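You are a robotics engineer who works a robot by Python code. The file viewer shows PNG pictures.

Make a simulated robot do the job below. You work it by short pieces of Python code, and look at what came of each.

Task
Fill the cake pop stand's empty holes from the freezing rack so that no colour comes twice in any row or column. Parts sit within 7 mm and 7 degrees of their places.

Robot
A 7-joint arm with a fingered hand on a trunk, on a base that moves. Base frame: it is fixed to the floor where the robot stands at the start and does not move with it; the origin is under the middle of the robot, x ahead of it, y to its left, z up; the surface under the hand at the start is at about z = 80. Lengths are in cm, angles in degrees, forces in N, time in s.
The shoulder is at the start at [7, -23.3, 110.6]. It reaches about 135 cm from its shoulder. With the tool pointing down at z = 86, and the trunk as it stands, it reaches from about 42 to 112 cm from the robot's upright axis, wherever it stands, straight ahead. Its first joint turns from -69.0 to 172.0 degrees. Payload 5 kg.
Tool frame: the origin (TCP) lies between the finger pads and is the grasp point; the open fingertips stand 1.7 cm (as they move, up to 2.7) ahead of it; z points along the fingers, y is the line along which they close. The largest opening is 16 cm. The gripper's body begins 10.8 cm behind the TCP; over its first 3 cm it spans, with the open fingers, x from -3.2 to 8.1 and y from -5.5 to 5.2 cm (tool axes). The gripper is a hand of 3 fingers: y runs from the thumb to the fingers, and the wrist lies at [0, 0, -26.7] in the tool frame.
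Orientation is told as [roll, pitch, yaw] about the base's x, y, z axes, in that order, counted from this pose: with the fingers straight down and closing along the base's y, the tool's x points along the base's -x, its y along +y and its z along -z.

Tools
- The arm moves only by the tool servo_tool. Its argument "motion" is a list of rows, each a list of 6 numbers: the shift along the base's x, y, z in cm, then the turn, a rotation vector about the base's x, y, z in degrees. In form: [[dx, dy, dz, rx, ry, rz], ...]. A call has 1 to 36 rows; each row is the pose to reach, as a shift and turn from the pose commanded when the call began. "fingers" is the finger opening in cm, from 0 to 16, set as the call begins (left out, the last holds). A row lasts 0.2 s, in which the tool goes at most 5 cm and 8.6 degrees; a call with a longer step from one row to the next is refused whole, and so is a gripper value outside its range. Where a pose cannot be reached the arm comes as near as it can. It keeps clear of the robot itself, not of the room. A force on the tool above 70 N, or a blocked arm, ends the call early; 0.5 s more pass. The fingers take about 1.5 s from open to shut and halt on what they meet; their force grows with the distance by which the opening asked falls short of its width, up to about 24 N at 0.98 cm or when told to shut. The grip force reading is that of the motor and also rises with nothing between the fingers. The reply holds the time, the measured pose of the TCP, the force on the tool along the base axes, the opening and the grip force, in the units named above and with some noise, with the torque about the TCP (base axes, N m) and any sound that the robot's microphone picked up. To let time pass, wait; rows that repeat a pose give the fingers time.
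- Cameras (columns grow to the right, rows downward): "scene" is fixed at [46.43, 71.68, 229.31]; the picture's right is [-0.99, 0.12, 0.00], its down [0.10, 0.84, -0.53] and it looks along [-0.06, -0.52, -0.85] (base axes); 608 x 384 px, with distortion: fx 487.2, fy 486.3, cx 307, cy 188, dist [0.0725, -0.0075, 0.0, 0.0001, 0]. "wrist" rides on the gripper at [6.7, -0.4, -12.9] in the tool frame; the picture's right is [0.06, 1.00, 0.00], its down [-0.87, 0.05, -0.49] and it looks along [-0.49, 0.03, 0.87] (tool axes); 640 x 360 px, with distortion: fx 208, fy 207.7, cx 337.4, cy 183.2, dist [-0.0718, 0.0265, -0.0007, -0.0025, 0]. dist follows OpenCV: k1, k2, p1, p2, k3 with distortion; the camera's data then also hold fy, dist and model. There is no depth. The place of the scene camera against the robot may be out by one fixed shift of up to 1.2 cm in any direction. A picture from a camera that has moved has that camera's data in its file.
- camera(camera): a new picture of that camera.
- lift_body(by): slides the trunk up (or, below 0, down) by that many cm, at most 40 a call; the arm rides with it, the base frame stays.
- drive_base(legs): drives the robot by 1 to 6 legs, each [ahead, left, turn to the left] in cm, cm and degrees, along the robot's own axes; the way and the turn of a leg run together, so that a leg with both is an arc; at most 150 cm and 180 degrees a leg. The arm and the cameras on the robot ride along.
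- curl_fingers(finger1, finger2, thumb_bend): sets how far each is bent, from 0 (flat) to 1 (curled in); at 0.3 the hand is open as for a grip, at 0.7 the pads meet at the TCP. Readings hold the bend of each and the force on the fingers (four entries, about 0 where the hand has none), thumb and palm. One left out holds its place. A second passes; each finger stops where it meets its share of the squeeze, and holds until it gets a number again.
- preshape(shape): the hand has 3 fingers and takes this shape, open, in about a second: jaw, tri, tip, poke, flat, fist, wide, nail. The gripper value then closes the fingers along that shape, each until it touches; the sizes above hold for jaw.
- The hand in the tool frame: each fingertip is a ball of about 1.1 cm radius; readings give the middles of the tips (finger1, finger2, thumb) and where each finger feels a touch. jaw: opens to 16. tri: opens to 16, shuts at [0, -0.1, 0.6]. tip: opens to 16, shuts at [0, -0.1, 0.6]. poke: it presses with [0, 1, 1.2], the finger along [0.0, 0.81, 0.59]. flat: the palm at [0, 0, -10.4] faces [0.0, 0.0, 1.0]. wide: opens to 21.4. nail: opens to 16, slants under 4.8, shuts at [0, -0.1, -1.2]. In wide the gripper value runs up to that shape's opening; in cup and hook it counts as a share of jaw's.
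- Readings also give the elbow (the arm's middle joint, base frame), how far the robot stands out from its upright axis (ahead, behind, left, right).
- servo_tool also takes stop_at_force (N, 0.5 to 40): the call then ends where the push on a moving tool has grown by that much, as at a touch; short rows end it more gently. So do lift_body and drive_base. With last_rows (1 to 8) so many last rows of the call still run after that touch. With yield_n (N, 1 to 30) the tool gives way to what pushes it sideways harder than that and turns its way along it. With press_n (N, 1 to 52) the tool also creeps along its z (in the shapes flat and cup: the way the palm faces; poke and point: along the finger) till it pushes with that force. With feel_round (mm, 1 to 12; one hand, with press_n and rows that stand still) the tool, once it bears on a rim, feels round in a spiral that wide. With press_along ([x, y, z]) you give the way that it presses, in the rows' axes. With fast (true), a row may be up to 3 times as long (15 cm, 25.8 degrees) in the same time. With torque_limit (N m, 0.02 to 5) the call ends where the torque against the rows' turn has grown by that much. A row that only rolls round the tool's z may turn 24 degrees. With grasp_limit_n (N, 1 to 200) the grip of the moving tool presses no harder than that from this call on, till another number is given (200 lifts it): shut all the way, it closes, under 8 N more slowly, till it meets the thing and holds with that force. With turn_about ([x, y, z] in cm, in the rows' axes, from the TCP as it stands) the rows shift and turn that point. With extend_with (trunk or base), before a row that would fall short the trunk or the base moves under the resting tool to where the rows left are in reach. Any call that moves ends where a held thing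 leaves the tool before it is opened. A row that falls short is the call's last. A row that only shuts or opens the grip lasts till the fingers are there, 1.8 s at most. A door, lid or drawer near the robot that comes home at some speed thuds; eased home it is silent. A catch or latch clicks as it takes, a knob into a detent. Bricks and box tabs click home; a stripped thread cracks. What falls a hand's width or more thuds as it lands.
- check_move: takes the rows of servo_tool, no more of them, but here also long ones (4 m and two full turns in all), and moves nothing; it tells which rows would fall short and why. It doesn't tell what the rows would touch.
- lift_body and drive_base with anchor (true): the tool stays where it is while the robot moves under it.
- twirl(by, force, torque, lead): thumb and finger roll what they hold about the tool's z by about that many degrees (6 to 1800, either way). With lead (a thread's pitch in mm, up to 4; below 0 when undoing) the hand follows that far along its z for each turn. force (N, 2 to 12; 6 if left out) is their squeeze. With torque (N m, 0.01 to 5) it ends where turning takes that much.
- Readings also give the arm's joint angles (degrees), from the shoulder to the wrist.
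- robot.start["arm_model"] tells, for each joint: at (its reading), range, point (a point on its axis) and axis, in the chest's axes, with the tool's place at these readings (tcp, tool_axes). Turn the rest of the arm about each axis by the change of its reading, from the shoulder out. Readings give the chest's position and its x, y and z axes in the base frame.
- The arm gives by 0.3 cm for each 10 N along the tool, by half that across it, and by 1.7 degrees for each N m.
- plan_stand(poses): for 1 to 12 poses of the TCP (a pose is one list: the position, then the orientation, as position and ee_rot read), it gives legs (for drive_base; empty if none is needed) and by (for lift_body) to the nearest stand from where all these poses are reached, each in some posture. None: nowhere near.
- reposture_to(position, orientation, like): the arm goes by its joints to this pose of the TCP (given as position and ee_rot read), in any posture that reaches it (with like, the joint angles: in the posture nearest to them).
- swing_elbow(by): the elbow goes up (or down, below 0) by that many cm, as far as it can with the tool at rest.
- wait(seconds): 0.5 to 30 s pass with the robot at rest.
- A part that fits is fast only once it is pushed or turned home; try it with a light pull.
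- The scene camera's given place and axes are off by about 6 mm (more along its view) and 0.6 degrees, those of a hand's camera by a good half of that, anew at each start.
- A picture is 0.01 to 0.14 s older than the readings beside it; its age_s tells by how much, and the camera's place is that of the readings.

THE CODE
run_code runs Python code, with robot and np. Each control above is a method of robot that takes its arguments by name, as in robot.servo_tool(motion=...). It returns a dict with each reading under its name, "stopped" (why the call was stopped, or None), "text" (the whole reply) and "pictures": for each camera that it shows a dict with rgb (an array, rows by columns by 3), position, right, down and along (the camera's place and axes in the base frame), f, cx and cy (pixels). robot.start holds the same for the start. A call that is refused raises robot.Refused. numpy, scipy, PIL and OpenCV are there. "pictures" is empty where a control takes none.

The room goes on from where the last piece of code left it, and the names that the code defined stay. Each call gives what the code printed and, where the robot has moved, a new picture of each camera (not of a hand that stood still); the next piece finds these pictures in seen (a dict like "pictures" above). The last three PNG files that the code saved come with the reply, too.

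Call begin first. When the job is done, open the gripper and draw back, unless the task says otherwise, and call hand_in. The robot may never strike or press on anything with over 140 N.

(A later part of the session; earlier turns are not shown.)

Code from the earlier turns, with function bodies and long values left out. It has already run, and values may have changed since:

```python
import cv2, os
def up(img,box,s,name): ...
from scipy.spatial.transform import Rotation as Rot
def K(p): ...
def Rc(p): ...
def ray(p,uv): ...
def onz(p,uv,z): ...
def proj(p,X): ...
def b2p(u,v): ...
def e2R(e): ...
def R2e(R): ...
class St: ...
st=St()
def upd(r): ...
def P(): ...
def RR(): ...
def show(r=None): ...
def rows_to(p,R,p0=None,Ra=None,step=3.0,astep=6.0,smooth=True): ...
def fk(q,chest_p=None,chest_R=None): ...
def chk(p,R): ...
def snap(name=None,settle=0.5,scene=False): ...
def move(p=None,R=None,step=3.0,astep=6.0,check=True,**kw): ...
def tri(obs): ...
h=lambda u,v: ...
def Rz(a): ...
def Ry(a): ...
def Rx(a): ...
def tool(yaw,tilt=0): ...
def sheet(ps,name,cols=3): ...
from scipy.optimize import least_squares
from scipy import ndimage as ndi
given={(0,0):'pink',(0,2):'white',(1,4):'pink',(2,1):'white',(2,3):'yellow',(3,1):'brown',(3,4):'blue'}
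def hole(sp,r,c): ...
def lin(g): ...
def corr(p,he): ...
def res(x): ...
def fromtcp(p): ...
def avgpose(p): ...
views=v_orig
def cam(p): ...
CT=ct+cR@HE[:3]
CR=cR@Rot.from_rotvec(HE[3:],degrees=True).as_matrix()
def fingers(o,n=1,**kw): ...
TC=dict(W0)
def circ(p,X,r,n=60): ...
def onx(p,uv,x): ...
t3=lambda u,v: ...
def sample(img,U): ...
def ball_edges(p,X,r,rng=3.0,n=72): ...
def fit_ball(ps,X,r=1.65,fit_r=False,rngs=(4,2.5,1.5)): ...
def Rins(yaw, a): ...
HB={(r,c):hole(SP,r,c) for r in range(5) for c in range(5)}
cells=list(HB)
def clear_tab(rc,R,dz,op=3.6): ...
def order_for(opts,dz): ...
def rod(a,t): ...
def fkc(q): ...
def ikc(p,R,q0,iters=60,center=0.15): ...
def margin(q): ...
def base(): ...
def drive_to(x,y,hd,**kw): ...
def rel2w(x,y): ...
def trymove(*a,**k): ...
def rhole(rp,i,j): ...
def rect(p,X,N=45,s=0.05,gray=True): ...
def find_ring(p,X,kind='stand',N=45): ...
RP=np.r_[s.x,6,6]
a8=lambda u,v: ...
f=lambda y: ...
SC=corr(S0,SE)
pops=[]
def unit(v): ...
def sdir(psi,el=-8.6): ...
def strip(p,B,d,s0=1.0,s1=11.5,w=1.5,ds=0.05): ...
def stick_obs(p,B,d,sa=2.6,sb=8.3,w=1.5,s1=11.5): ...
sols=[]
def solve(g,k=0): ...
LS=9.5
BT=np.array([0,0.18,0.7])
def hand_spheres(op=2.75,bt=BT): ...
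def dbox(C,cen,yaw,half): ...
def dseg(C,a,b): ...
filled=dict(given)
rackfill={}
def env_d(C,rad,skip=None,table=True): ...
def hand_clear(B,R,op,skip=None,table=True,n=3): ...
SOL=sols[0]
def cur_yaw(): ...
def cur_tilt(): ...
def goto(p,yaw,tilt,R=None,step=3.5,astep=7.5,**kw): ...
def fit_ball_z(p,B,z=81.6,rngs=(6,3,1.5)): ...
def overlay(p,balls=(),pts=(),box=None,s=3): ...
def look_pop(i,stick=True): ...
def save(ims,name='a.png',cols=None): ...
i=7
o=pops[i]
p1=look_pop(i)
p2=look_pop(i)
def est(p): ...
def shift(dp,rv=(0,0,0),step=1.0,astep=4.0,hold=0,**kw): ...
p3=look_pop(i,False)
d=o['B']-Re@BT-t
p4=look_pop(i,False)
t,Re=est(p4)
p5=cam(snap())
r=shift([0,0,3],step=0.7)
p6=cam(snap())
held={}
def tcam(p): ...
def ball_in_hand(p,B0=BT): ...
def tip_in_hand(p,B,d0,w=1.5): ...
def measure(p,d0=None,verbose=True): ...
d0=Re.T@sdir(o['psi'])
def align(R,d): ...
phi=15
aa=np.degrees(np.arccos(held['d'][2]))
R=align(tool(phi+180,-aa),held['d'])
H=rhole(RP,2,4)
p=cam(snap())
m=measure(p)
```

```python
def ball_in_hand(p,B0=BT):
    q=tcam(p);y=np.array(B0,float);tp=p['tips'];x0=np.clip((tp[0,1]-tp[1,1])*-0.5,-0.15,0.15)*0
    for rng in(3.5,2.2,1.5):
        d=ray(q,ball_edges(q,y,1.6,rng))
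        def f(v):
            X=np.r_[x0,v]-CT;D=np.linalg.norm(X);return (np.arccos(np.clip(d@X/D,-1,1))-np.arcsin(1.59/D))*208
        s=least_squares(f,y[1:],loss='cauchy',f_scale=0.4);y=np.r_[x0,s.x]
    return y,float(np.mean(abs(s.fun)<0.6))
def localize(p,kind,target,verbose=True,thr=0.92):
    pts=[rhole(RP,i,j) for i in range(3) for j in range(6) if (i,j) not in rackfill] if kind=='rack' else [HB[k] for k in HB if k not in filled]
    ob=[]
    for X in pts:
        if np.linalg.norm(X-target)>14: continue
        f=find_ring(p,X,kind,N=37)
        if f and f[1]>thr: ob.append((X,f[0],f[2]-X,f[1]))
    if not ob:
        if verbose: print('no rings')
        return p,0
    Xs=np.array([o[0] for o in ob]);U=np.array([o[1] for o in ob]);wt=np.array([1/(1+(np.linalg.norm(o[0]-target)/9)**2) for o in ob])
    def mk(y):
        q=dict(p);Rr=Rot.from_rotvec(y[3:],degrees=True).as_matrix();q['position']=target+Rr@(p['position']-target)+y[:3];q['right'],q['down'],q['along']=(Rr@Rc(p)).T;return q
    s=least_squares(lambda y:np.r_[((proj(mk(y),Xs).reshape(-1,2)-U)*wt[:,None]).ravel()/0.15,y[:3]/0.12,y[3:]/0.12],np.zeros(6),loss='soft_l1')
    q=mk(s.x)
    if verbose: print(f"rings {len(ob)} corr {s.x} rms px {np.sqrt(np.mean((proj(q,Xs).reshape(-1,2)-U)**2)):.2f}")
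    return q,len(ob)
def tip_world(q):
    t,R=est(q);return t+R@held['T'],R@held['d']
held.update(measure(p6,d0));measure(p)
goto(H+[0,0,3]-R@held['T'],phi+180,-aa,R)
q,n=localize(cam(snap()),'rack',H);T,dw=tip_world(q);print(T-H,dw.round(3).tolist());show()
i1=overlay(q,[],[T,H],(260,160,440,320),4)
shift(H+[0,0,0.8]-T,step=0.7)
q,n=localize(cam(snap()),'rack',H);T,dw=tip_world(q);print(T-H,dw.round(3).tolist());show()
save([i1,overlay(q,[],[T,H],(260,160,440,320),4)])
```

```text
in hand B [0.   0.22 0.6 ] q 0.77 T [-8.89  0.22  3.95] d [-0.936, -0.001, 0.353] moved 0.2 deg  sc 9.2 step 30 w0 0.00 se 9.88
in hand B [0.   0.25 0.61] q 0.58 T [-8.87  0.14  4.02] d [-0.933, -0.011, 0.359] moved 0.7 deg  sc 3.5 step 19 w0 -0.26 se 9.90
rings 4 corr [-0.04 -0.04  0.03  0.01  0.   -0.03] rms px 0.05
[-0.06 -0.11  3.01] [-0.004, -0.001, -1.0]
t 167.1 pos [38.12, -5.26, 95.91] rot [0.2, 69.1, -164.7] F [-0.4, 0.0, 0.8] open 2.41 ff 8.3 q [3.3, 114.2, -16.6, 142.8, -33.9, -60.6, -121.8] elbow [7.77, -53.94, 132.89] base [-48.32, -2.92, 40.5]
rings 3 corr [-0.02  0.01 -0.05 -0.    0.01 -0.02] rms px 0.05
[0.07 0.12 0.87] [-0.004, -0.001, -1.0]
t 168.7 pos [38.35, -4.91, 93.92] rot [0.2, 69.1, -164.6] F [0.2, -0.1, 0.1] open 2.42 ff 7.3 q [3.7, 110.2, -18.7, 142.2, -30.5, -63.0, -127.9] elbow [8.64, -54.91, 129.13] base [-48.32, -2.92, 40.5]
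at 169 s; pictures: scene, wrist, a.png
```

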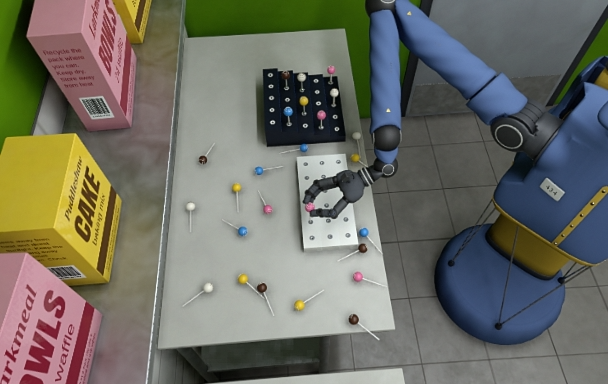

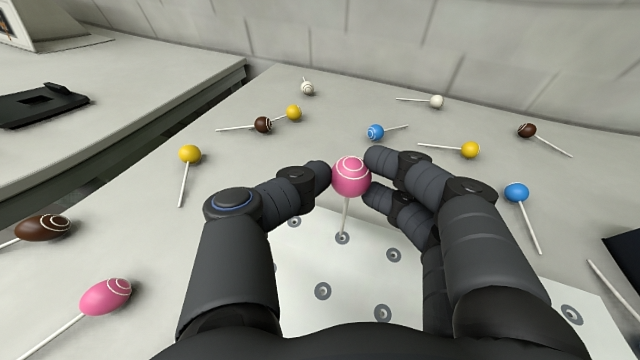

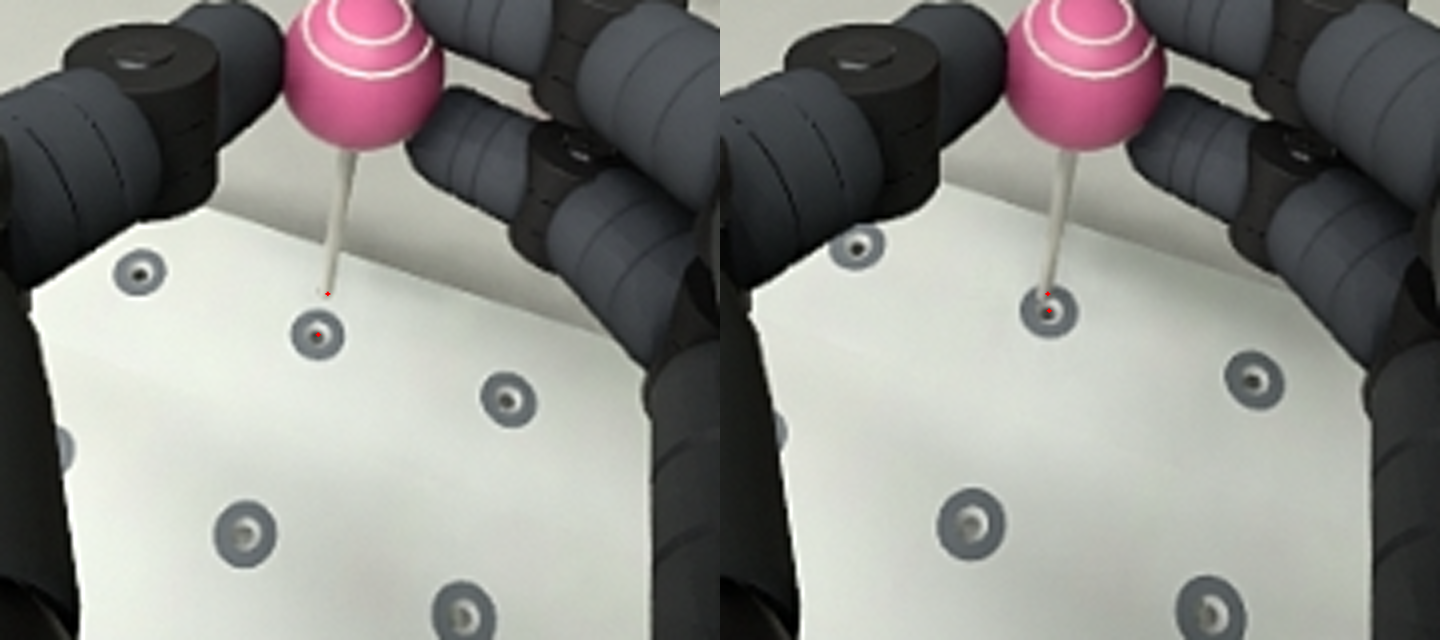

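```python
def zoom(q,X,pts=(),hw=14,s=20):
    u,v=np.round(proj(q,X)).astype(int);u=int(np.clip(u,hw,639-hw));v=int(np.clip(v,hw,359-hw));return overlay(q,[],pts,(u-hw,v-hw,u+hw,v+hw),s)
z0=zoom(tcam(p6),held['T'],[held['T']]);z1=zoom(q,T,[T,H])
shift(H+[0,0,0.8]-T+[0,-0.05,0],step=0.7)
q,n=localize(cam(snap()),'rack',H);T,dw=tip_world(q);print(T-H,dw.round(3).tolist());show()
z2=zoom(q,T,[T,H]);save([z0,z1,z2])
```

```text
rings 3 corr [ 0.01  0.05 -0.04 -0.    0.01 -0.01] rms px 0.04
[-0.   -0.05  0.74] [-0.004, -0.002, -1.0]
t 169.9 pos [38.17, -5.17, 93.73] rot [0.2, 69.1, -164.7] F [-0.3, 0.5, 0.3] open 2.42 ff 8.2 q [4.7, 110.1, -20.1, 142.3, -29.3, -63.1, -129.0] elbow [8.52, -55.01, 129.19] base [-48.32, -2.93, 40.5]
at 170 s; pictures: scene, wrist, a.png
```

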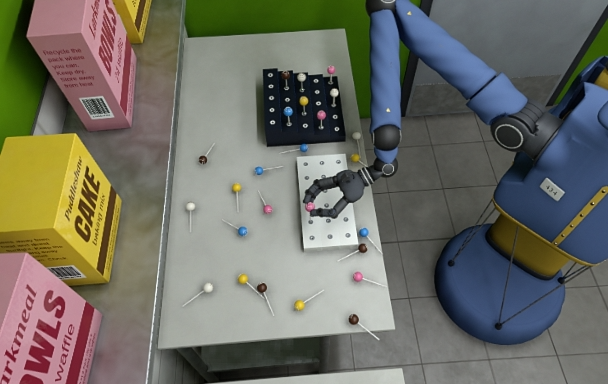

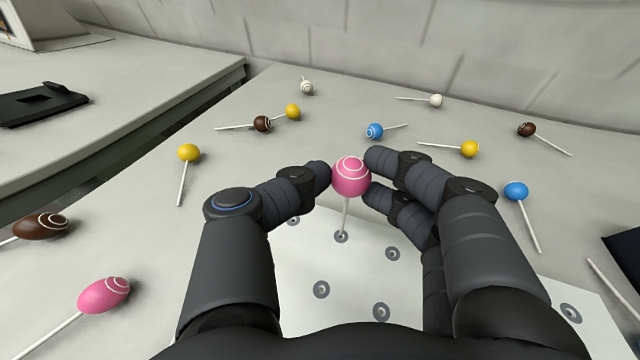

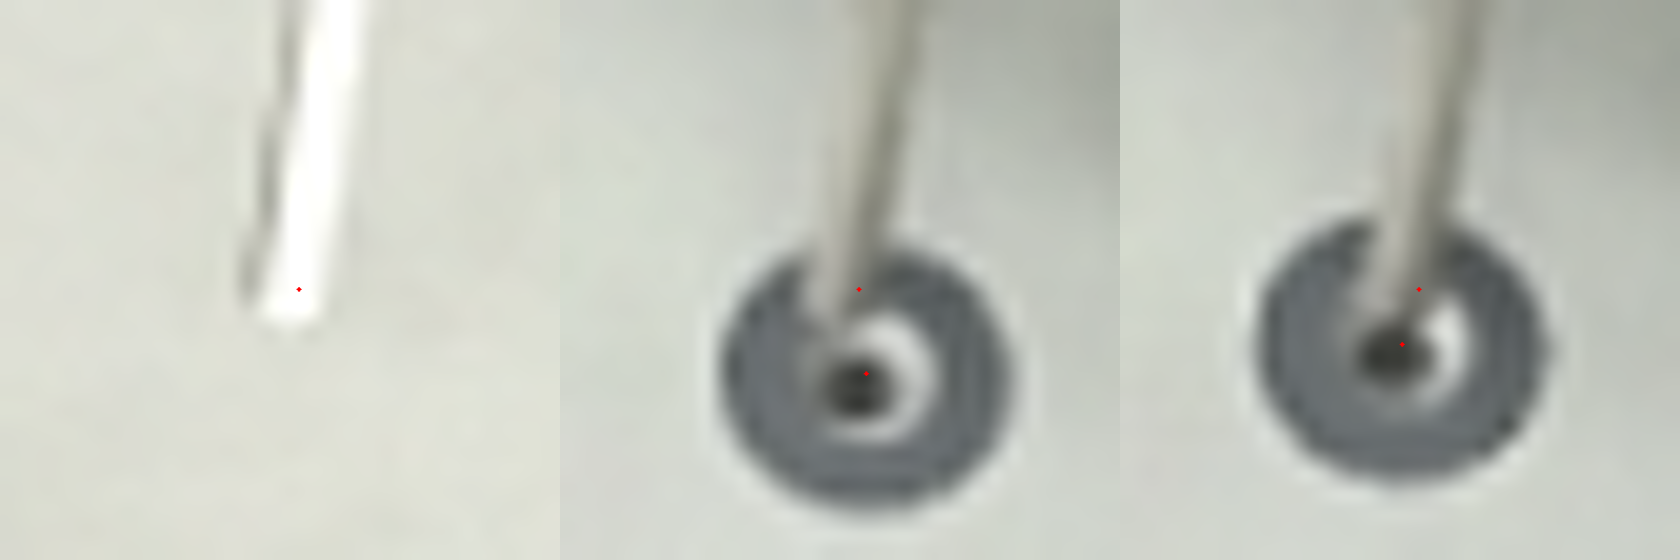

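```python
held['T']=held['T']+[0,-0.07,0];held['d']=unit(held['T']-held['B'])
r=shift([0,0,-1.4],step=0.1,stop_at_force=3);print(r['ft_force'],r['stopped'])
q,n=localize(cam(snap()),'rack',H);T,dw=tip_world(q);print(T-H,st.r['mean force']);z1=zoom(q,H,[T,H])
if not r['stopped']:
    r=shift([0,0,-1.5],step=0.1,stop_at_force=3);print(r['ft_force'],r['stopped'])
    q,n=localize(cam(snap()),'rack',H);T,dw=tip_world(q);print(T-H,st.r['mean force'])
z2=zoom(q,H,[T,H]);save([z1,z2]);show()
```

```text
[0.5, -0.1, -0.4] None
rings 1 corr [ 0.12 -0.01  0.02  0.    0.    0.  ] rms px 0.02
[ 0.    0.1  -0.77] [-0.22, -0.25, -0.19]
[0.5, -0.3, 0.2] None
rings 1 corr [ 0.01 -0.01  0.    0.    0.    0.  ] rms px 0.00
[-0.04  0.1  -2.16] [0.05, -0.42, -0.21]
t 177.6 pos [38.24, -5.04, 90.83] rot [0.3, 69.1, -164.6] F [0.7, -0.5, 0.0] open 2.45 ff 7.9 q [8.0, 105.8, -27.3, 141.6, -19.1, -65.7, -141.4] elbow [8.87, -56.4, 124.59] base [-48.32, -2.93, 40.5]
at 178 s; pictures: scene, wrist, a.png
```

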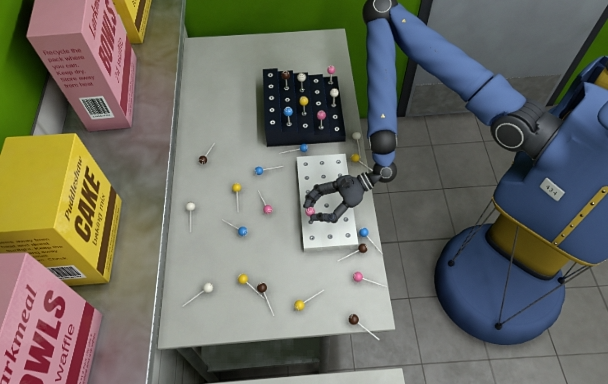

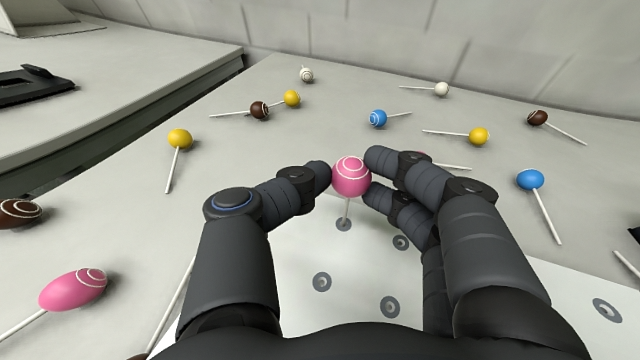

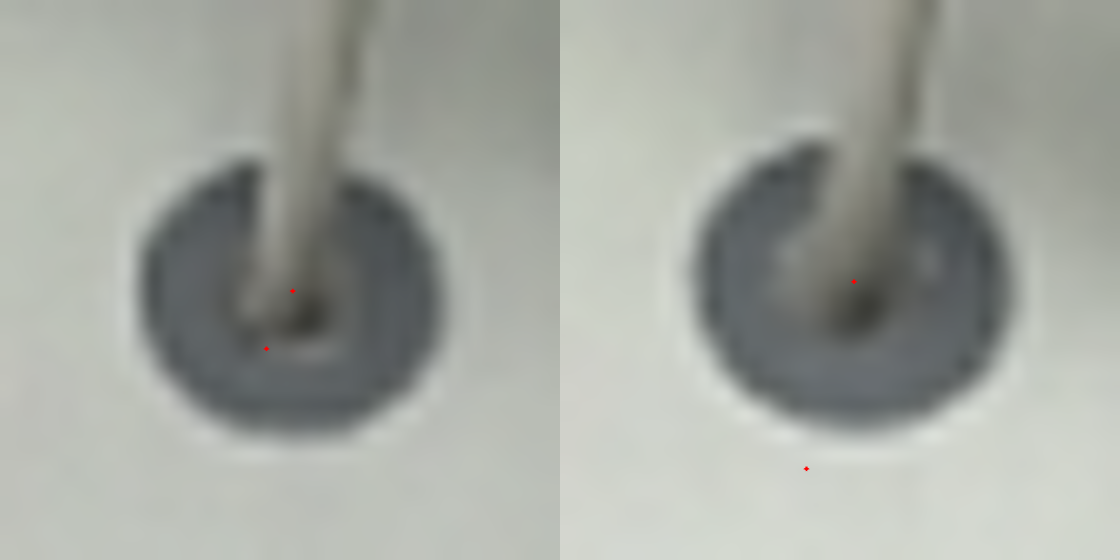

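```python
r=shift([0,0,-0.8],step=0.05,stop_at_force=2);print(r['ft_force'],r['stopped'])
q,n=localize(cam(snap()),'rack',H);T,dw=tip_world(q);print(T-H,st.r['mean force'],ball_in_hand(q))
r=fingers(4.6,3);print(r['opening'],r['fingertips'])
q1=cam(snap())
shift([0,0,5],step=1);q2=cam(snap())
for qq in(q1,q2):
    qq,n=localize(qq,'rack',H);B,fq=fit_ball_z(qq,H+[0,0,7],H[2]+7);print(B-H,fq)
save([overlay(q1,[],[],(260,120,440,300),4),overlay(qq,[B],[],(260,140,440,320),4)])
```

```text
STOPPED: stopped in row 6: the force on the tool changed by as much as was asked; the commanded pose now lies on the row's line, as far along as the tool got
[0.4, 0.2, -0.7] stopped in row 6: the force on the tool changed by as much as was asked; the commanded pose now lies on the row's line, as far along as the tool got
rings 2 corr [-0.05  0.    0.05  0.01  0.   -0.06] rms px 0.17
[-0.15 -0.01 -2.42] [-0.05, -0.1, -0.07] (array([0.  , 0.27, 0.62]), 0.5972222222222222)
4.59 [[1.56, 3.29, 0.59], [-1.53, 3.28, 0.66], [-0.01, -3.44, 0.49]]
rings 1 corr [-0.01  0.06  0.    0.    0.   -0.01] rms px 0.01
[0.18 0.1  7.  ] 0.8356164383561644
rings 3 corr [ 0.04 -0.12 -0.01 -0.01  0.   -0.01] rms px 0.04
[0.2  0.11 7.  ] 0.8082191780821918
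at 185 s; pictures: scene, wrist, a.png
```

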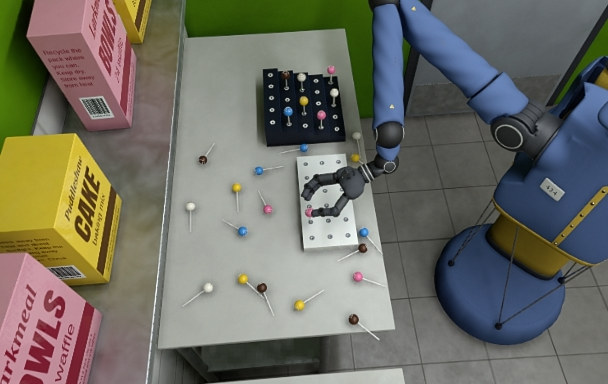

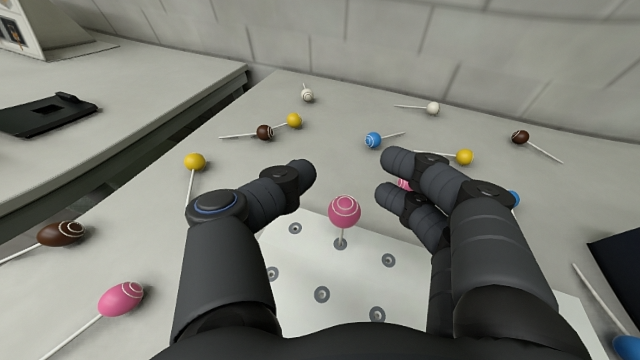

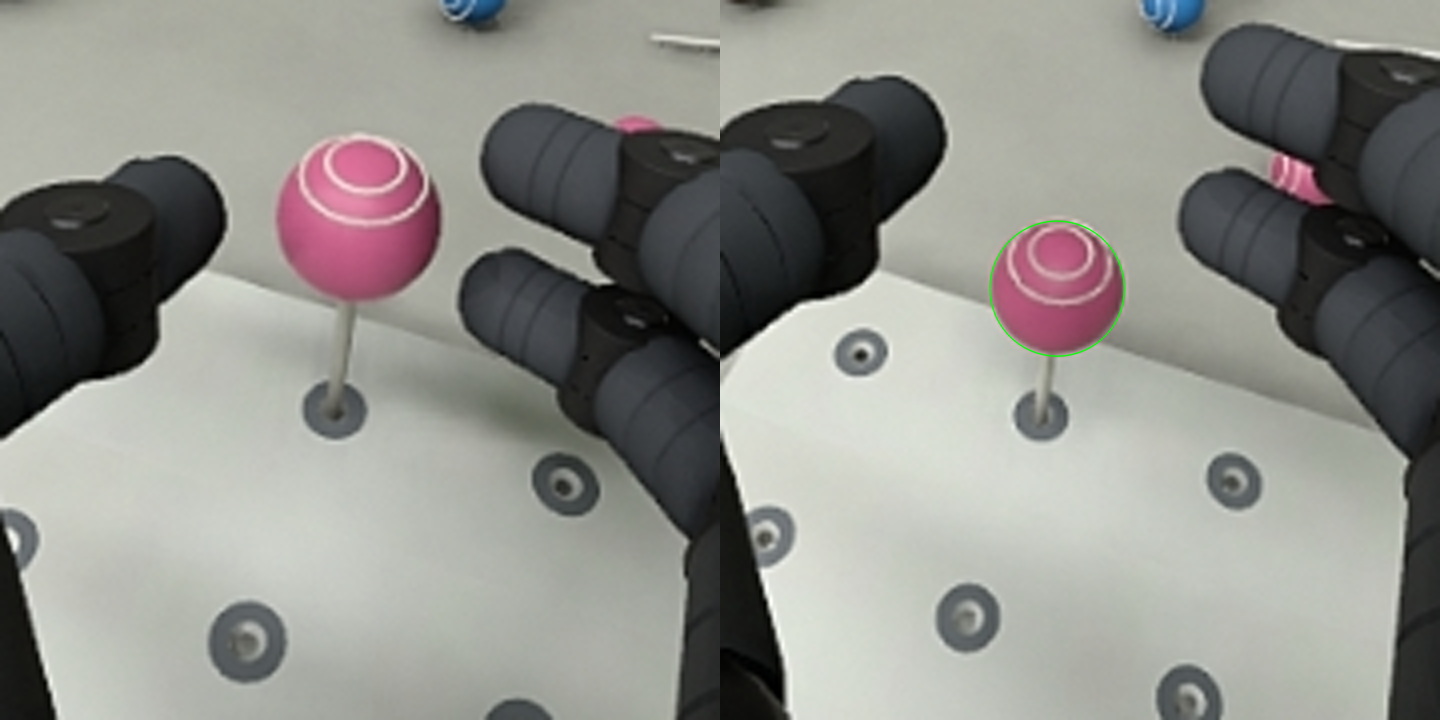

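```python
rackfill[(2,4)]='pink'
YAWS=np.arange(-60,231,10)
def clear_tab(rc,R,dz,op=3.8):
    S=hand_spheres(op);B=HB[rc]+[0,0,6.96+dz];C=S[:,:3]@R.T+B;out=[]
    for k in cells:
        if k==rc: out.append(9);continue
        b=HB[k]+[0,0,6.96];out.append(min((np.linalg.norm(C-b,axis=1)-S[:,3]-1.6).min(),(dseg(C,HB[k],b)-S[:,3]-0.2).min()))
    return np.array(out)
CTAB={rc:np.array([clear_tab(rc,tool(y,0),0.1) for y in YAWS]) for rc in cells if rc not in given}
def best_yaw(rc,occ):
    m=np.array([k in occ and k!=rc for k in cells]);v=CTAB[rc][:,m].min(1);return v.max(),YAWS[v.argmax()],v
def rest_min(occ):
    left=[k for k in cells if k not in occ];cur=set(cells);seq=[]
    while left:
        cl,rc=max((best_yaw(k,cur)[0],k) for k in left);seq.append((rc,round(float(cl),2),int(best_yaw(rc,cur)[1])));left.remove(rc);cur.remove(rc)
    return (min(s[1] for s in seq) if seq else 9),seq[::-1]
def options():
    out=[]
    for rc in cells:
        if rc in filled: continue
        c,y,_=best_yaw(rc,set(filled));out.append((round(float(min(c,rest_min(set(filled)|{rc})[0])),2),rc,SOL[rc],round(float(c),2),int(y)))
    return sorted(out,reverse=True)
print([(a,SOL[a],b,c) for a,b,c in rest_min(set(filled))[1]])
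for o_ in options(): print(o_)
```

```text
[((2, 4), 'brown', 0.97, 40), ((2, 2), 'pink', 2.46, 90), ((3, 2), 'yellow', 1.81, -50), ((3, 3), 'pink', 1.09, 90), ((1, 3), 'white', 1.24, 140), ((1, 2), 'blue', 1.12, 140), ((0, 1), 'blue', 2.46, 90), ((1, 1), 'yellow', 1.12, 140), ((0, 3), 'brown', 1.16, 40), ((0, 4), 'yellow', 1.16, 40), ((1, 0), 'brown', 1.7, 230), ((2, 0), 'blue', 1.7, 230), ((3, 0), 'white', 1.7, 230), ((4, 0), 'yellow', 3.52, 190), ((4, 1), 'pink', 1.81, -50), ((4, 2), 'brown', 1.81, -50), ((4, 3), 'blue', 1.81, -50), ((4, 4), 'white', 1.81, -50)]
(0.97, (4, 4), 'white', 3.52, 190)
(0.97, (4, 3), 'blue', 5.7, -60)
(0.97, (4, 2), 'brown', 5.7, 30)
(0.97, (4, 1), 'pink', 3.52, 190)
(0.97, (4, 0), 'yellow', 5.7, -60)
(0.97, (3, 3), 'pink', 1.7, 230)
(0.97, (3, 0), 'white', 3.26, 100)
(0.97, (2, 4), 'brown', 0.97, 40)
(0.97, (2, 2), 'pink', 2.46, 90)
(0.97, (2, 0), 'blue', 2.72, 90)
(0.97, (1, 3), 'white', 1.3, 130)
(0.97, (1, 0), 'brown', 3.52, 190)
(0.97, (0, 4), 'yellow', 3.42, 10)
(0.97, (0, 3), 'brown', 3.2, 70)
(0.97, (0, 1), 'blue', 2.46, 90)
(0.63, (3, 2), 'yellow', 2.8, 80)
(0.63, (1, 2), 'blue', 2.49, 170)
(0.63, (1, 1), 'yellow', 2.89, 0)
at 185 s; pictures: none, as the robot has not moved
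```

```python
def regrasp(k,yaw):
    H=rhole(RP,*k);B=H+[0,0,7.0];R=tool(yaw,0)
    fingers(4.6,1)
    goto(B-R@BT+[0,0,9],yaw,0)
    move(B-R@BT+[0,0,4],R,step=2)
    for dz in(1.2,0):
        q,n=localize(cam(snap()),'rack',H);Bn,fq=fit_ball_z(q,B,H[2]+7.0);t,Re=est(q);print('  ball-hole',Bn-H,round(fq,2),'in tool',Re.T@(Bn-t))
        if fq<0.4 or np.linalg.norm(Bn-H-[0,0,7])>0.9: raise RuntimeError('ball not seen well')
        B=Bn;r=shift(B-Re@BT+[0,0,dz]-t,step=0.8 if dz else 0.4,**({} if dz else dict(stop_at_force=5)))
    fingers(0,3,grasp_limit_n=8);upd(robot.wait(seconds=0.8));print('  grip',st.r['opening'],st.r['finger forces'],st.r['mean force'])
    if not 2.1<st.r['opening']<2.9: raise RuntimeError('bad grip')
    r=shift([0,0,3.2],step=0.3,stop_at_force=5)
    if r['stopped']: raise RuntimeError('stuck')
    held.clear();held.update(B=BT.copy(),d=Re.T@unit(H-B),col=rackfill.pop(k))
    return cam(snap())
move(P()+[3,1,4])
p=regrasp((2,4),90);show();m=measure(p)
save([overlay(tcam(p),[m['B']],[m['T']],(280,100,420,240),5),m['s']['vis']])
```

```text
rings 6 corr [ 0.02 -0.01 -0.01 -0.   -0.01 -0.05] rms px 0.08
  ball-hole [0.22 0.12 7.  ] 0.95 in tool [-0.05 -0.24  4.81]
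rings 4 corr [ 0.02 -0.01  0.05 -0.01  0.01 -0.03] rms px 0.08
  ball-hole [0.21 0.1  7.  ] 0.93 in tool [-0.16  0.19  1.84]
  grip 2.2 [2.4, 3.4, 0.1, 0.1, 6.4, 0.0] [0.14, -0.02, 0.09]
t 200.8 pos [39.39, -4.96, 94.07] rot [0.0, 0.2, 89.9] F [-0.1, 0.5, 0.4] open 2.2 ff 6.0 q [-21.8, 128.6, 13.4, 106.9, -66.2, 29.5, -14.0] elbow [13.06, -38.07, 142.66] base [-48.32, -2.93, 40.5]
in hand B [0.   0.23 0.56] q 0.78 T [-0.55  0.17 10.05] d [-0.058, -0.006, 0.998] moved 4.5 deg  sc 8.4 step 56 w0 0.37 se 10.20
at 201 s; pictures: scene, wrist, a.png
```

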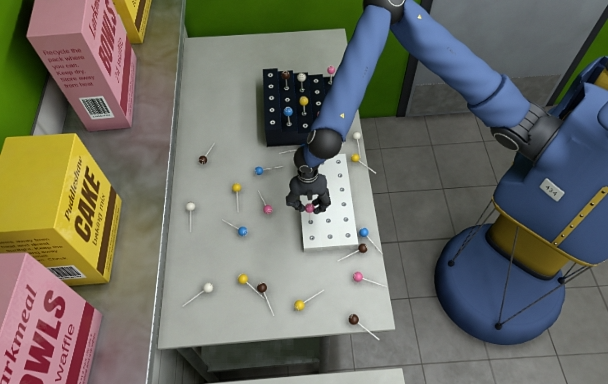

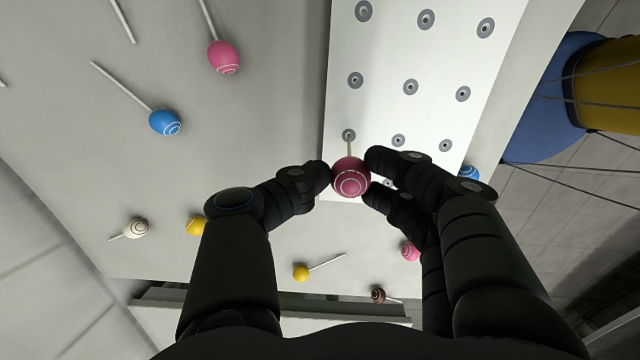

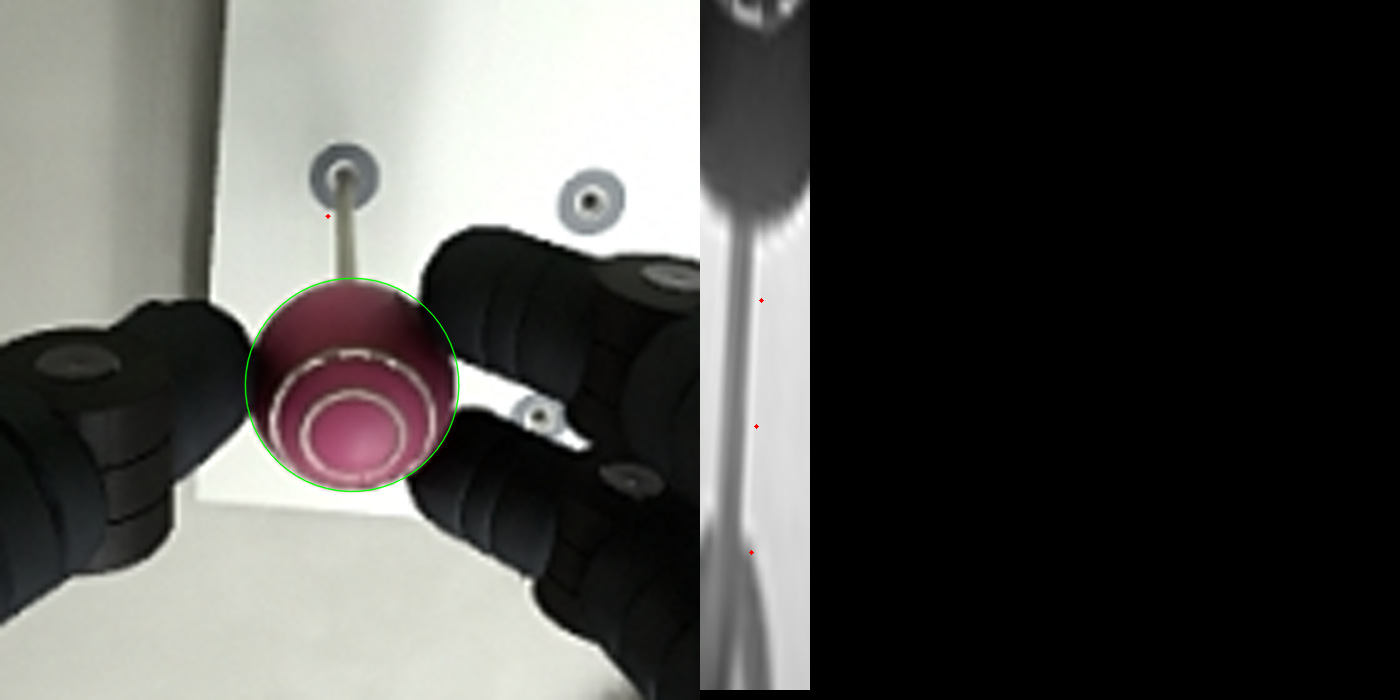

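```python
for uv in [(345,29),(186,37),(380,119),(600,105)]: print(onz(SC,uv,80 if uv[1]<50 else 0))
def base_for(X,hd,rel=(66,-62)): return np.array(X[:2])-Rz(hd)[:2,:2]@np.array(rel)
def park(z=110,yaw=None,tilt=0,rel=(65,-62)):
    yaw=cur_yaw() if yaw is None else yaw
    goto(np.r_[rel2w(*rel),z],yaw,tilt)
move(P()+[0,0,8])
park(111)
rc=(2,2);H=HB[rc];bx=base_for(H,10);print(bx)
drive_to(bx[0],bx[1],10);show()
goto(H+[0,0,10.1+10.5],90,0);p=cam(snap());show();m=measure(p)
save([overlay(tcam(p),[m['B']],[m['T']],(280,100,420,240),5),m['s']['vis']])
```

```text
[  11.53 -102.13   80.  ]
[  82.45 -105.92   80.  ]
[ -15.97 -113.45    0.  ]
[-146.83 -106.4     0.  ]
[-40.09  -6.43]
t 206.5 pos [35.15, -55.12, 111.11] rot [0.0, 0.2, 60.1] F [0.2, 0.6, 0.2] open 2.18 ff 8.2 q [-12.8, 138.2, 8.4, 96.6, -73.0, 44.6, -26.3] elbow [-9.1, -61.78, 151.15] base [-39.86, -6.24, 10.6]
t 208.1 pos [35.86, -56.09, 107.4] rot [-0.2, 0.1, 90.0] F [-0.9, 0.6, 0.1] open 2.18 ff 8.2 q [-13.5, 138.5, 4.3, 98.4, -66.1, 43.4, -53.1] elbow [-8.36, -61.82, 150.93] base [-39.85, -6.23, 10.6]
in hand B [0.   0.24 0.54] q 0.62 T [ 0.08  0.35 10.04] d [0.008, 0.011, 1.0] moved 1.1 deg  sc 6.3 step 17 w0 0.01 se 10.09
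at 208 s; pictures: scene, wrist, a.png
```

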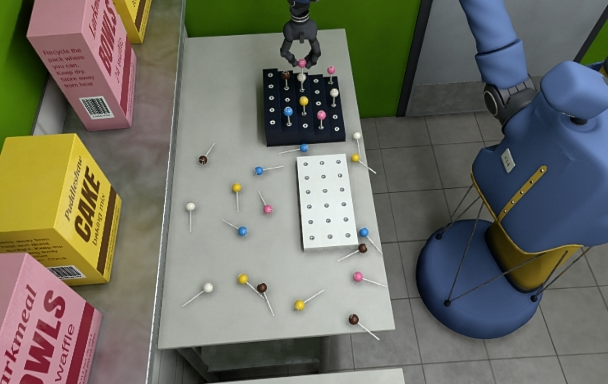

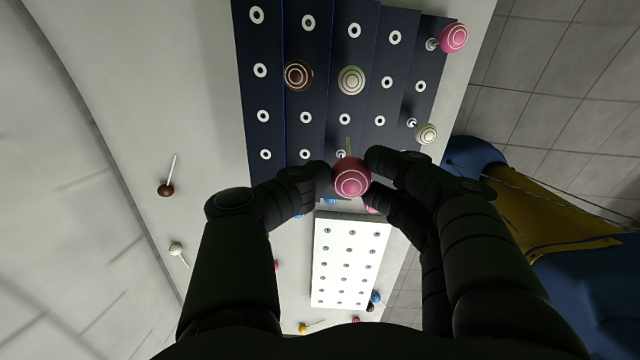

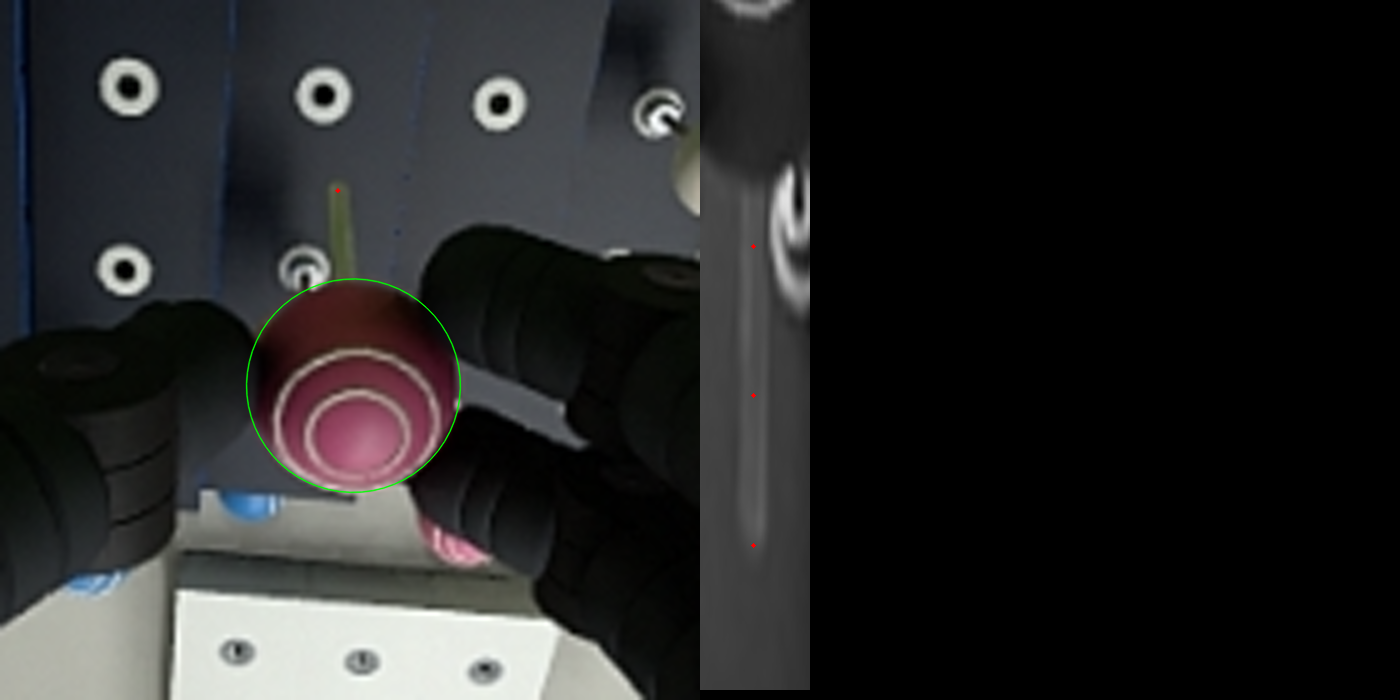

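```python
def stick_obs(p,B,d,sa=2.6,sb=8.3,w=1.5,s1=11.5):
    n=unit(np.cross(d,B-p['position']));S=np.arange(1.0,s1,0.05);Wv=np.arange(-w,w+1e-6,0.025)
    U=proj(p,(B+S[:,None,None]*d+Wv[None,:,None]*n).reshape(-1,3)).reshape(len(S),len(Wv),2)
    I=sample(p['rgb'],U);k=8
    G3=np.gradient(ndi.gaussian_filter(I,(2,1,0)),axis=1);Gl3=np.roll(G3,k,1);Gr3=-np.roll(G3,-k,1)
    Gl=np.linalg.norm(Gl3,axis=2)/1.7;Gr=np.linalg.norm(Gr3,axis=2)/1.7
    Rg=(Gl+Gr-0.5*abs(Gl-Gr))*np.where((Gl3*Gr3).sum(2)>0,1,0.6);Rg[:,:k+1]=0;Rg[:,-k-1:]=0
    sel=np.where((S>=sa)&(S<=sb))[0];t=(S[sel]-sa)/(sb-sa)
    cap=max(np.percentile(Rg[sel].max(1),40)*1.3,0.5);Rc_=Rg.clip(0,cap)
    best=(-1e9,0,0);nW=len(Wv);ib=np.arange(k+2,nW-k-2)
    for ia in range(k+2,nW-k-2):
        idx=np.round(ia+(ib[:,None]-ia)*t[None,:]).astype(int)
        w0s=Wv[ia]-sa*(Wv[ib]-Wv[ia])/(sb-sa)
        sc=Rc_[sel[None,:],idx].mean(1)/(1+(w0s/0.45)**2);j=sc.argmax()
        if sc[j]>best[0]: best=(sc[j],ia,ib[j])
    _,ia,ib=best;c=ia+(ib-ia)*t;pts=[]
    for i,ci in zip(sel,c):
        ci=int(round(ci));lo=max(ci-3,1);hi=min(ci+4,nW-1);j=lo+Rg[i,lo:hi].argmax();a,b,cc=Rg[i,j-1:j+2];den=a-2*b+cc
        pts.append((S[i],Wv[j]+(0.025*np.clip(0.5*(a-cc)/den,-1,1) if den<0 else 0),b))
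    pts=np.array(pts);wt=pts[:,2].clip(0,cap)/cap
    s=least_squares(lambda y:np.r_[(y[0]+y[1]*pts[:,0]-pts[:,1])*wt,y[0]*0.15],[Wv[ia]-sa*(Wv[ib]-Wv[ia])/(sb-sa),(Wv[ib]-Wv[ia])/(sb-sa)],loss='cauchy',f_scale=0.02);w0,k1=s.x
    line=lambda off:np.array([ndi.map_coordinates(I[...,c],[np.arange(len(S)),(w0+k1*S+off+w)/0.025],order=1,mode='nearest') for c in range(3)]).T
    D=(line(-.07)+line(0)+line(.07))/3-(line(-.38)+line(.38))/2
    ref=unit(np.median(D[(S>sb-1.2)&(S<sb+0.3)],0));prof=D@ref/1.7
    g=-np.gradient(ndi.gaussian_filter1d(prof,1.5));m=12
    lev=np.median(prof[(S>sb-1.2)&(S<sb+0.3)]);pc=prof.clip(-0.2*lev,1.5*lev)
    step=np.array([pc[max(i-m,0):i+1].mean()-pc[i:i+m+1].mean() for i in range(len(S))]);step[S<sb-0.5]=-1e9
    j=step.argmax();lo=max(j-4,1);j=lo+g[lo:min(j+5,len(S)-1)].argmax();a,b,cc=g[j-1:j+2];den=a-2*b+cc
    se=S[j]+(0.05*np.clip(0.5*(a-cc)/den,-1,1) if den<0 else 0)
    tip=B+se*d+(w0+k1*se)*n;root=B+sa*d+(w0+k1*sa)*n
    vis=cv2.resize(I.clip(0,255).astype(np.uint8),None,fx=1.5,fy=2,interpolation=cv2.INTER_CUBIC)
    for ss in[sa,(sa+se)/2,se]: cv2.circle(vis,(int((w0+k1*ss+w)/0.025*1.5),int((ss-1)/0.05*2)),2,(255,0,0),-1)
    return dict(tip=tip,root=root,se=se,w0=w0,k=k1,score=best[0],step=step.max(),vis=vis,uv=proj(p,tip))
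m=measure(p);measure(cam(views[-2]));held.update(m)
R=align(tool(90,0),held['d'])
move(H+[0,0,4.5]-R@held['T'],R,step=1.5)
q,n=localize(cam(snap()),'stand',H);m=measure(q);T,dw=tip_world(q);print(T-H,dw.round(3).tolist())
z1=zoom(q,T,[T,H],20,14)
shift(H+[0,0,0.8]-T,step=0.7)
q,n=localize(cam(snap()),'stand',H);T,dw=tip_world(q);print(T-H,dw.round(3).tolist());show()
save([z1,zoom(q,T,[T,H],20,14)])
```

```text
in hand B [0.   0.24 0.54] q 0.62 T [ 0.09  0.35 10.04] d [0.009, 0.012, 1.0] moved 1.1 deg  sc 5.8 step 15 w0 0.00 se 10.11
in hand B [0.   0.23 0.56] q 0.78 T [-0.54  0.54 10.04] d [-0.056, 0.033, 0.998] moved 3.9 deg  sc 30.8 step 80 w0 0.00 se 10.14
rings 10 corr [-0.1  -0.02  0.07 -0.    0.01 -0.02] rms px 0.05
in hand B [0.   0.27 0.59] q 0.57 T [ 0.09  0.36 10.09] d [0.009, 0.01, 1.0] moved 0.1 deg  sc 6.5 step 8 w0 0.06 se 10.06
[-0.11  0.28  4.5 ] [0.001, 0.006, -1.0]
rings 8 corr [ 0.07  0.05  0.03 -0.   -0.   -0.02] rms px 0.04
[ 0.1  -0.09  0.83] [0.001, 0.007, -1.0]
t 212.0 pos [35.96, -56.24, 97.65] rot [-0.7, -0.9, 90.0] F [0.5, 0.3, 0.5] open 2.18 ff 7.8 q [-17.0, 132.8, 4.2, 102.6, -61.1, 35.4, -48.6] elbow [-6.85, -65.54, 146.51] base [-39.85, -6.23, 10.6]
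at 212 s; pictures: scene, wrist, a.png
```

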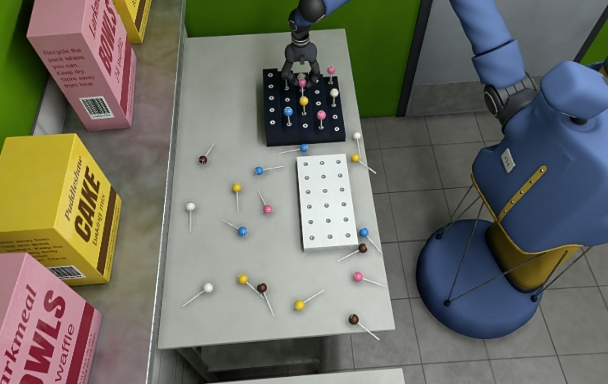

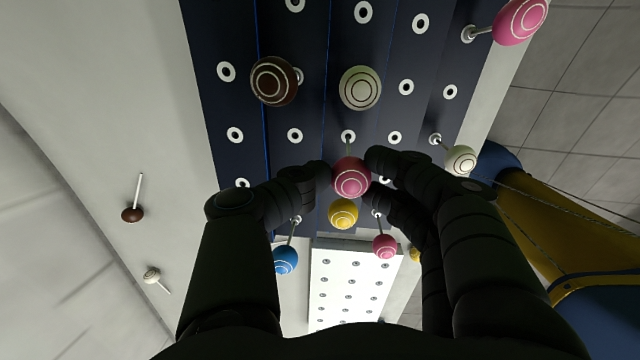

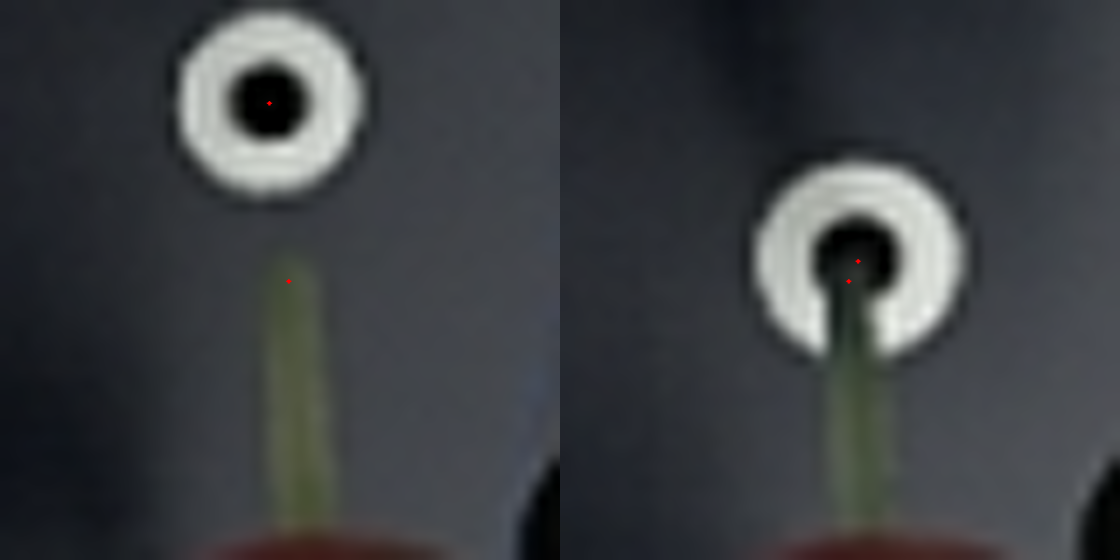

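```python
def servo_tip(H,kind,h=0.7,tol=0.07,nmax=4):
    for it in range(nmax+1):
        q,n=localize(cam(snap()),kind,H,verbose=False);T,dw=tip_world(q);e=T-H
        print('  tip-hole',e,'rings',n,'tilt',round(float(np.degrees(np.arccos(-dw[2]))),1))
        if (np.linalg.norm(e[:2])<tol and abs(e[2]-h)<0.4) or it==nmax: break
        shift(np.array([0,0,h])-e,step=0.7)
    return q,e
def push_in(H,kind,e,depth=2.45):
    r=shift([0,0,-e[2]-0.8],step=0.12,stop_at_force=3.5)
    if not r['stopped']: r=shift([0,0,-(depth-0.8)],step=0.12,stop_at_force=3.5)
    q,n=localize(cam(snap()),kind,H,verbose=False);T,dw=tip_world(q);print('  inserted: tip-hole',T-H,'F',st.r['mean force'],'rings',n)
    return q,T-H
q,e=servo_tip(H,'stand');z1=zoom(q,H,[H+e,H],20,14)
q,e=push_in(H,'stand',e);show()
save([z1,zoom(q,H,[H],20,14)])
```

```text
tip-hole [ 0.1  -0.09  0.84] rings 8 tilt 0.4
  tip-hole [-0.01  0.09  0.71] rings 7 tilt 0.4
  tip-hole [-0.06  0.03  0.75] rings 7 tilt 0.4
  inserted: tip-hole [ 0.01 -0.05 -2.41] F [0.16, -0.01, 2.41] rings 6
t 221.2 pos [35.88, -56.21, 94.46] rot [-0.7, -0.9, 90.0] F [-0.1, 0.0, 2.4] open 2.19 ff 7.5 q [-18.7, 131.3, 4.1, 103.7, -59.5, 32.8, -47.4] elbow [-5.66, -66.22, 145.03] base [-39.85, -6.23, 10.6]
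at 221 s; pictures: scene, wrist, a.png
```

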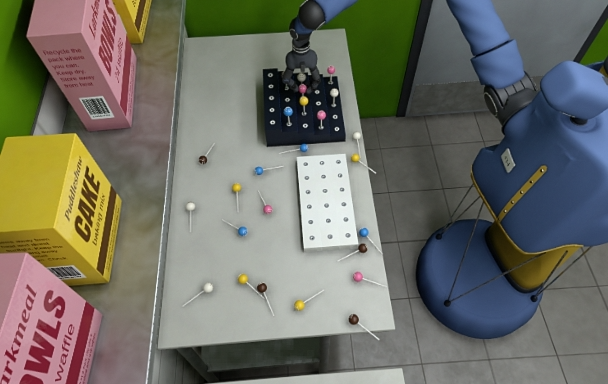

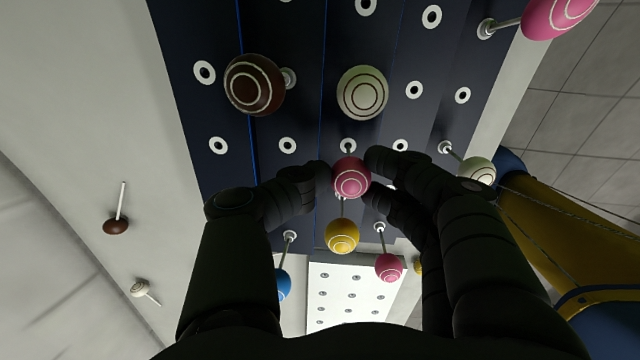

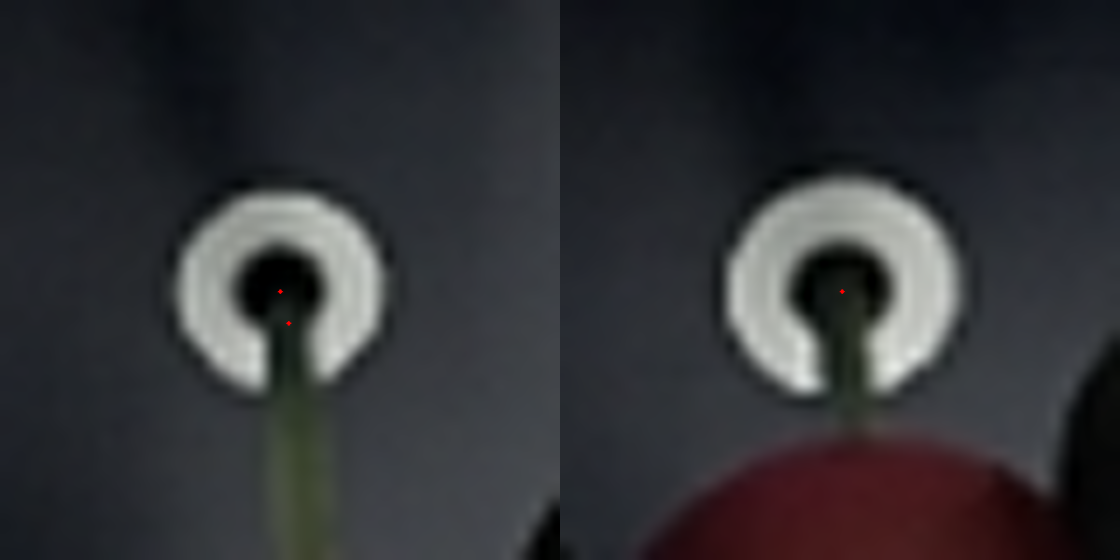

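```python
def release(op=3.9):
    r=fingers(op,3);upd(robot.wait(seconds=0.5));print('  open',st.r['opening'],st.r['finger forces'])
    if st.r['opening']<op-0.4: raise RuntimeError('did not open')
    r=shift([0,0,3.5],step=0.5,stop_at_force=5)
    if r['stopped']: raise RuntimeError('stopped on the way up')
    a=cam(snap());shift([0,0,5],step=1.5);b=cam(snap());return a,b
def check_seat(H,kind,ps):
    qs=[localize(p,kind,H,verbose=False)[0] for p in ps]
    out=[fit_ball_z(q,H+[0,0,7],H[2]+7.0) for q in qs]
    print('  seated ball-hole',[(np.round(B-H,2).tolist(),round(f,2)) for B,f in out])
    return qs[-1],out[-1][0]
a,b=release();filled[rc]=held['col'];held.clear()
q,B=check_seat(H,'stand',[a,b]);save([overlay(q,[B],[H],(240,60,460,240),4)])
```

```text
open 3.8 [0.1, 0.0, 0.0, 0.1, 0.0, 0.0]
  seated ball-hole [([0.04, 0.03, 7.0], 0.89), ([0.02, 0.03, 7.0], 0.92)]
at 228 s; pictures: scene, wrist, a.png
```

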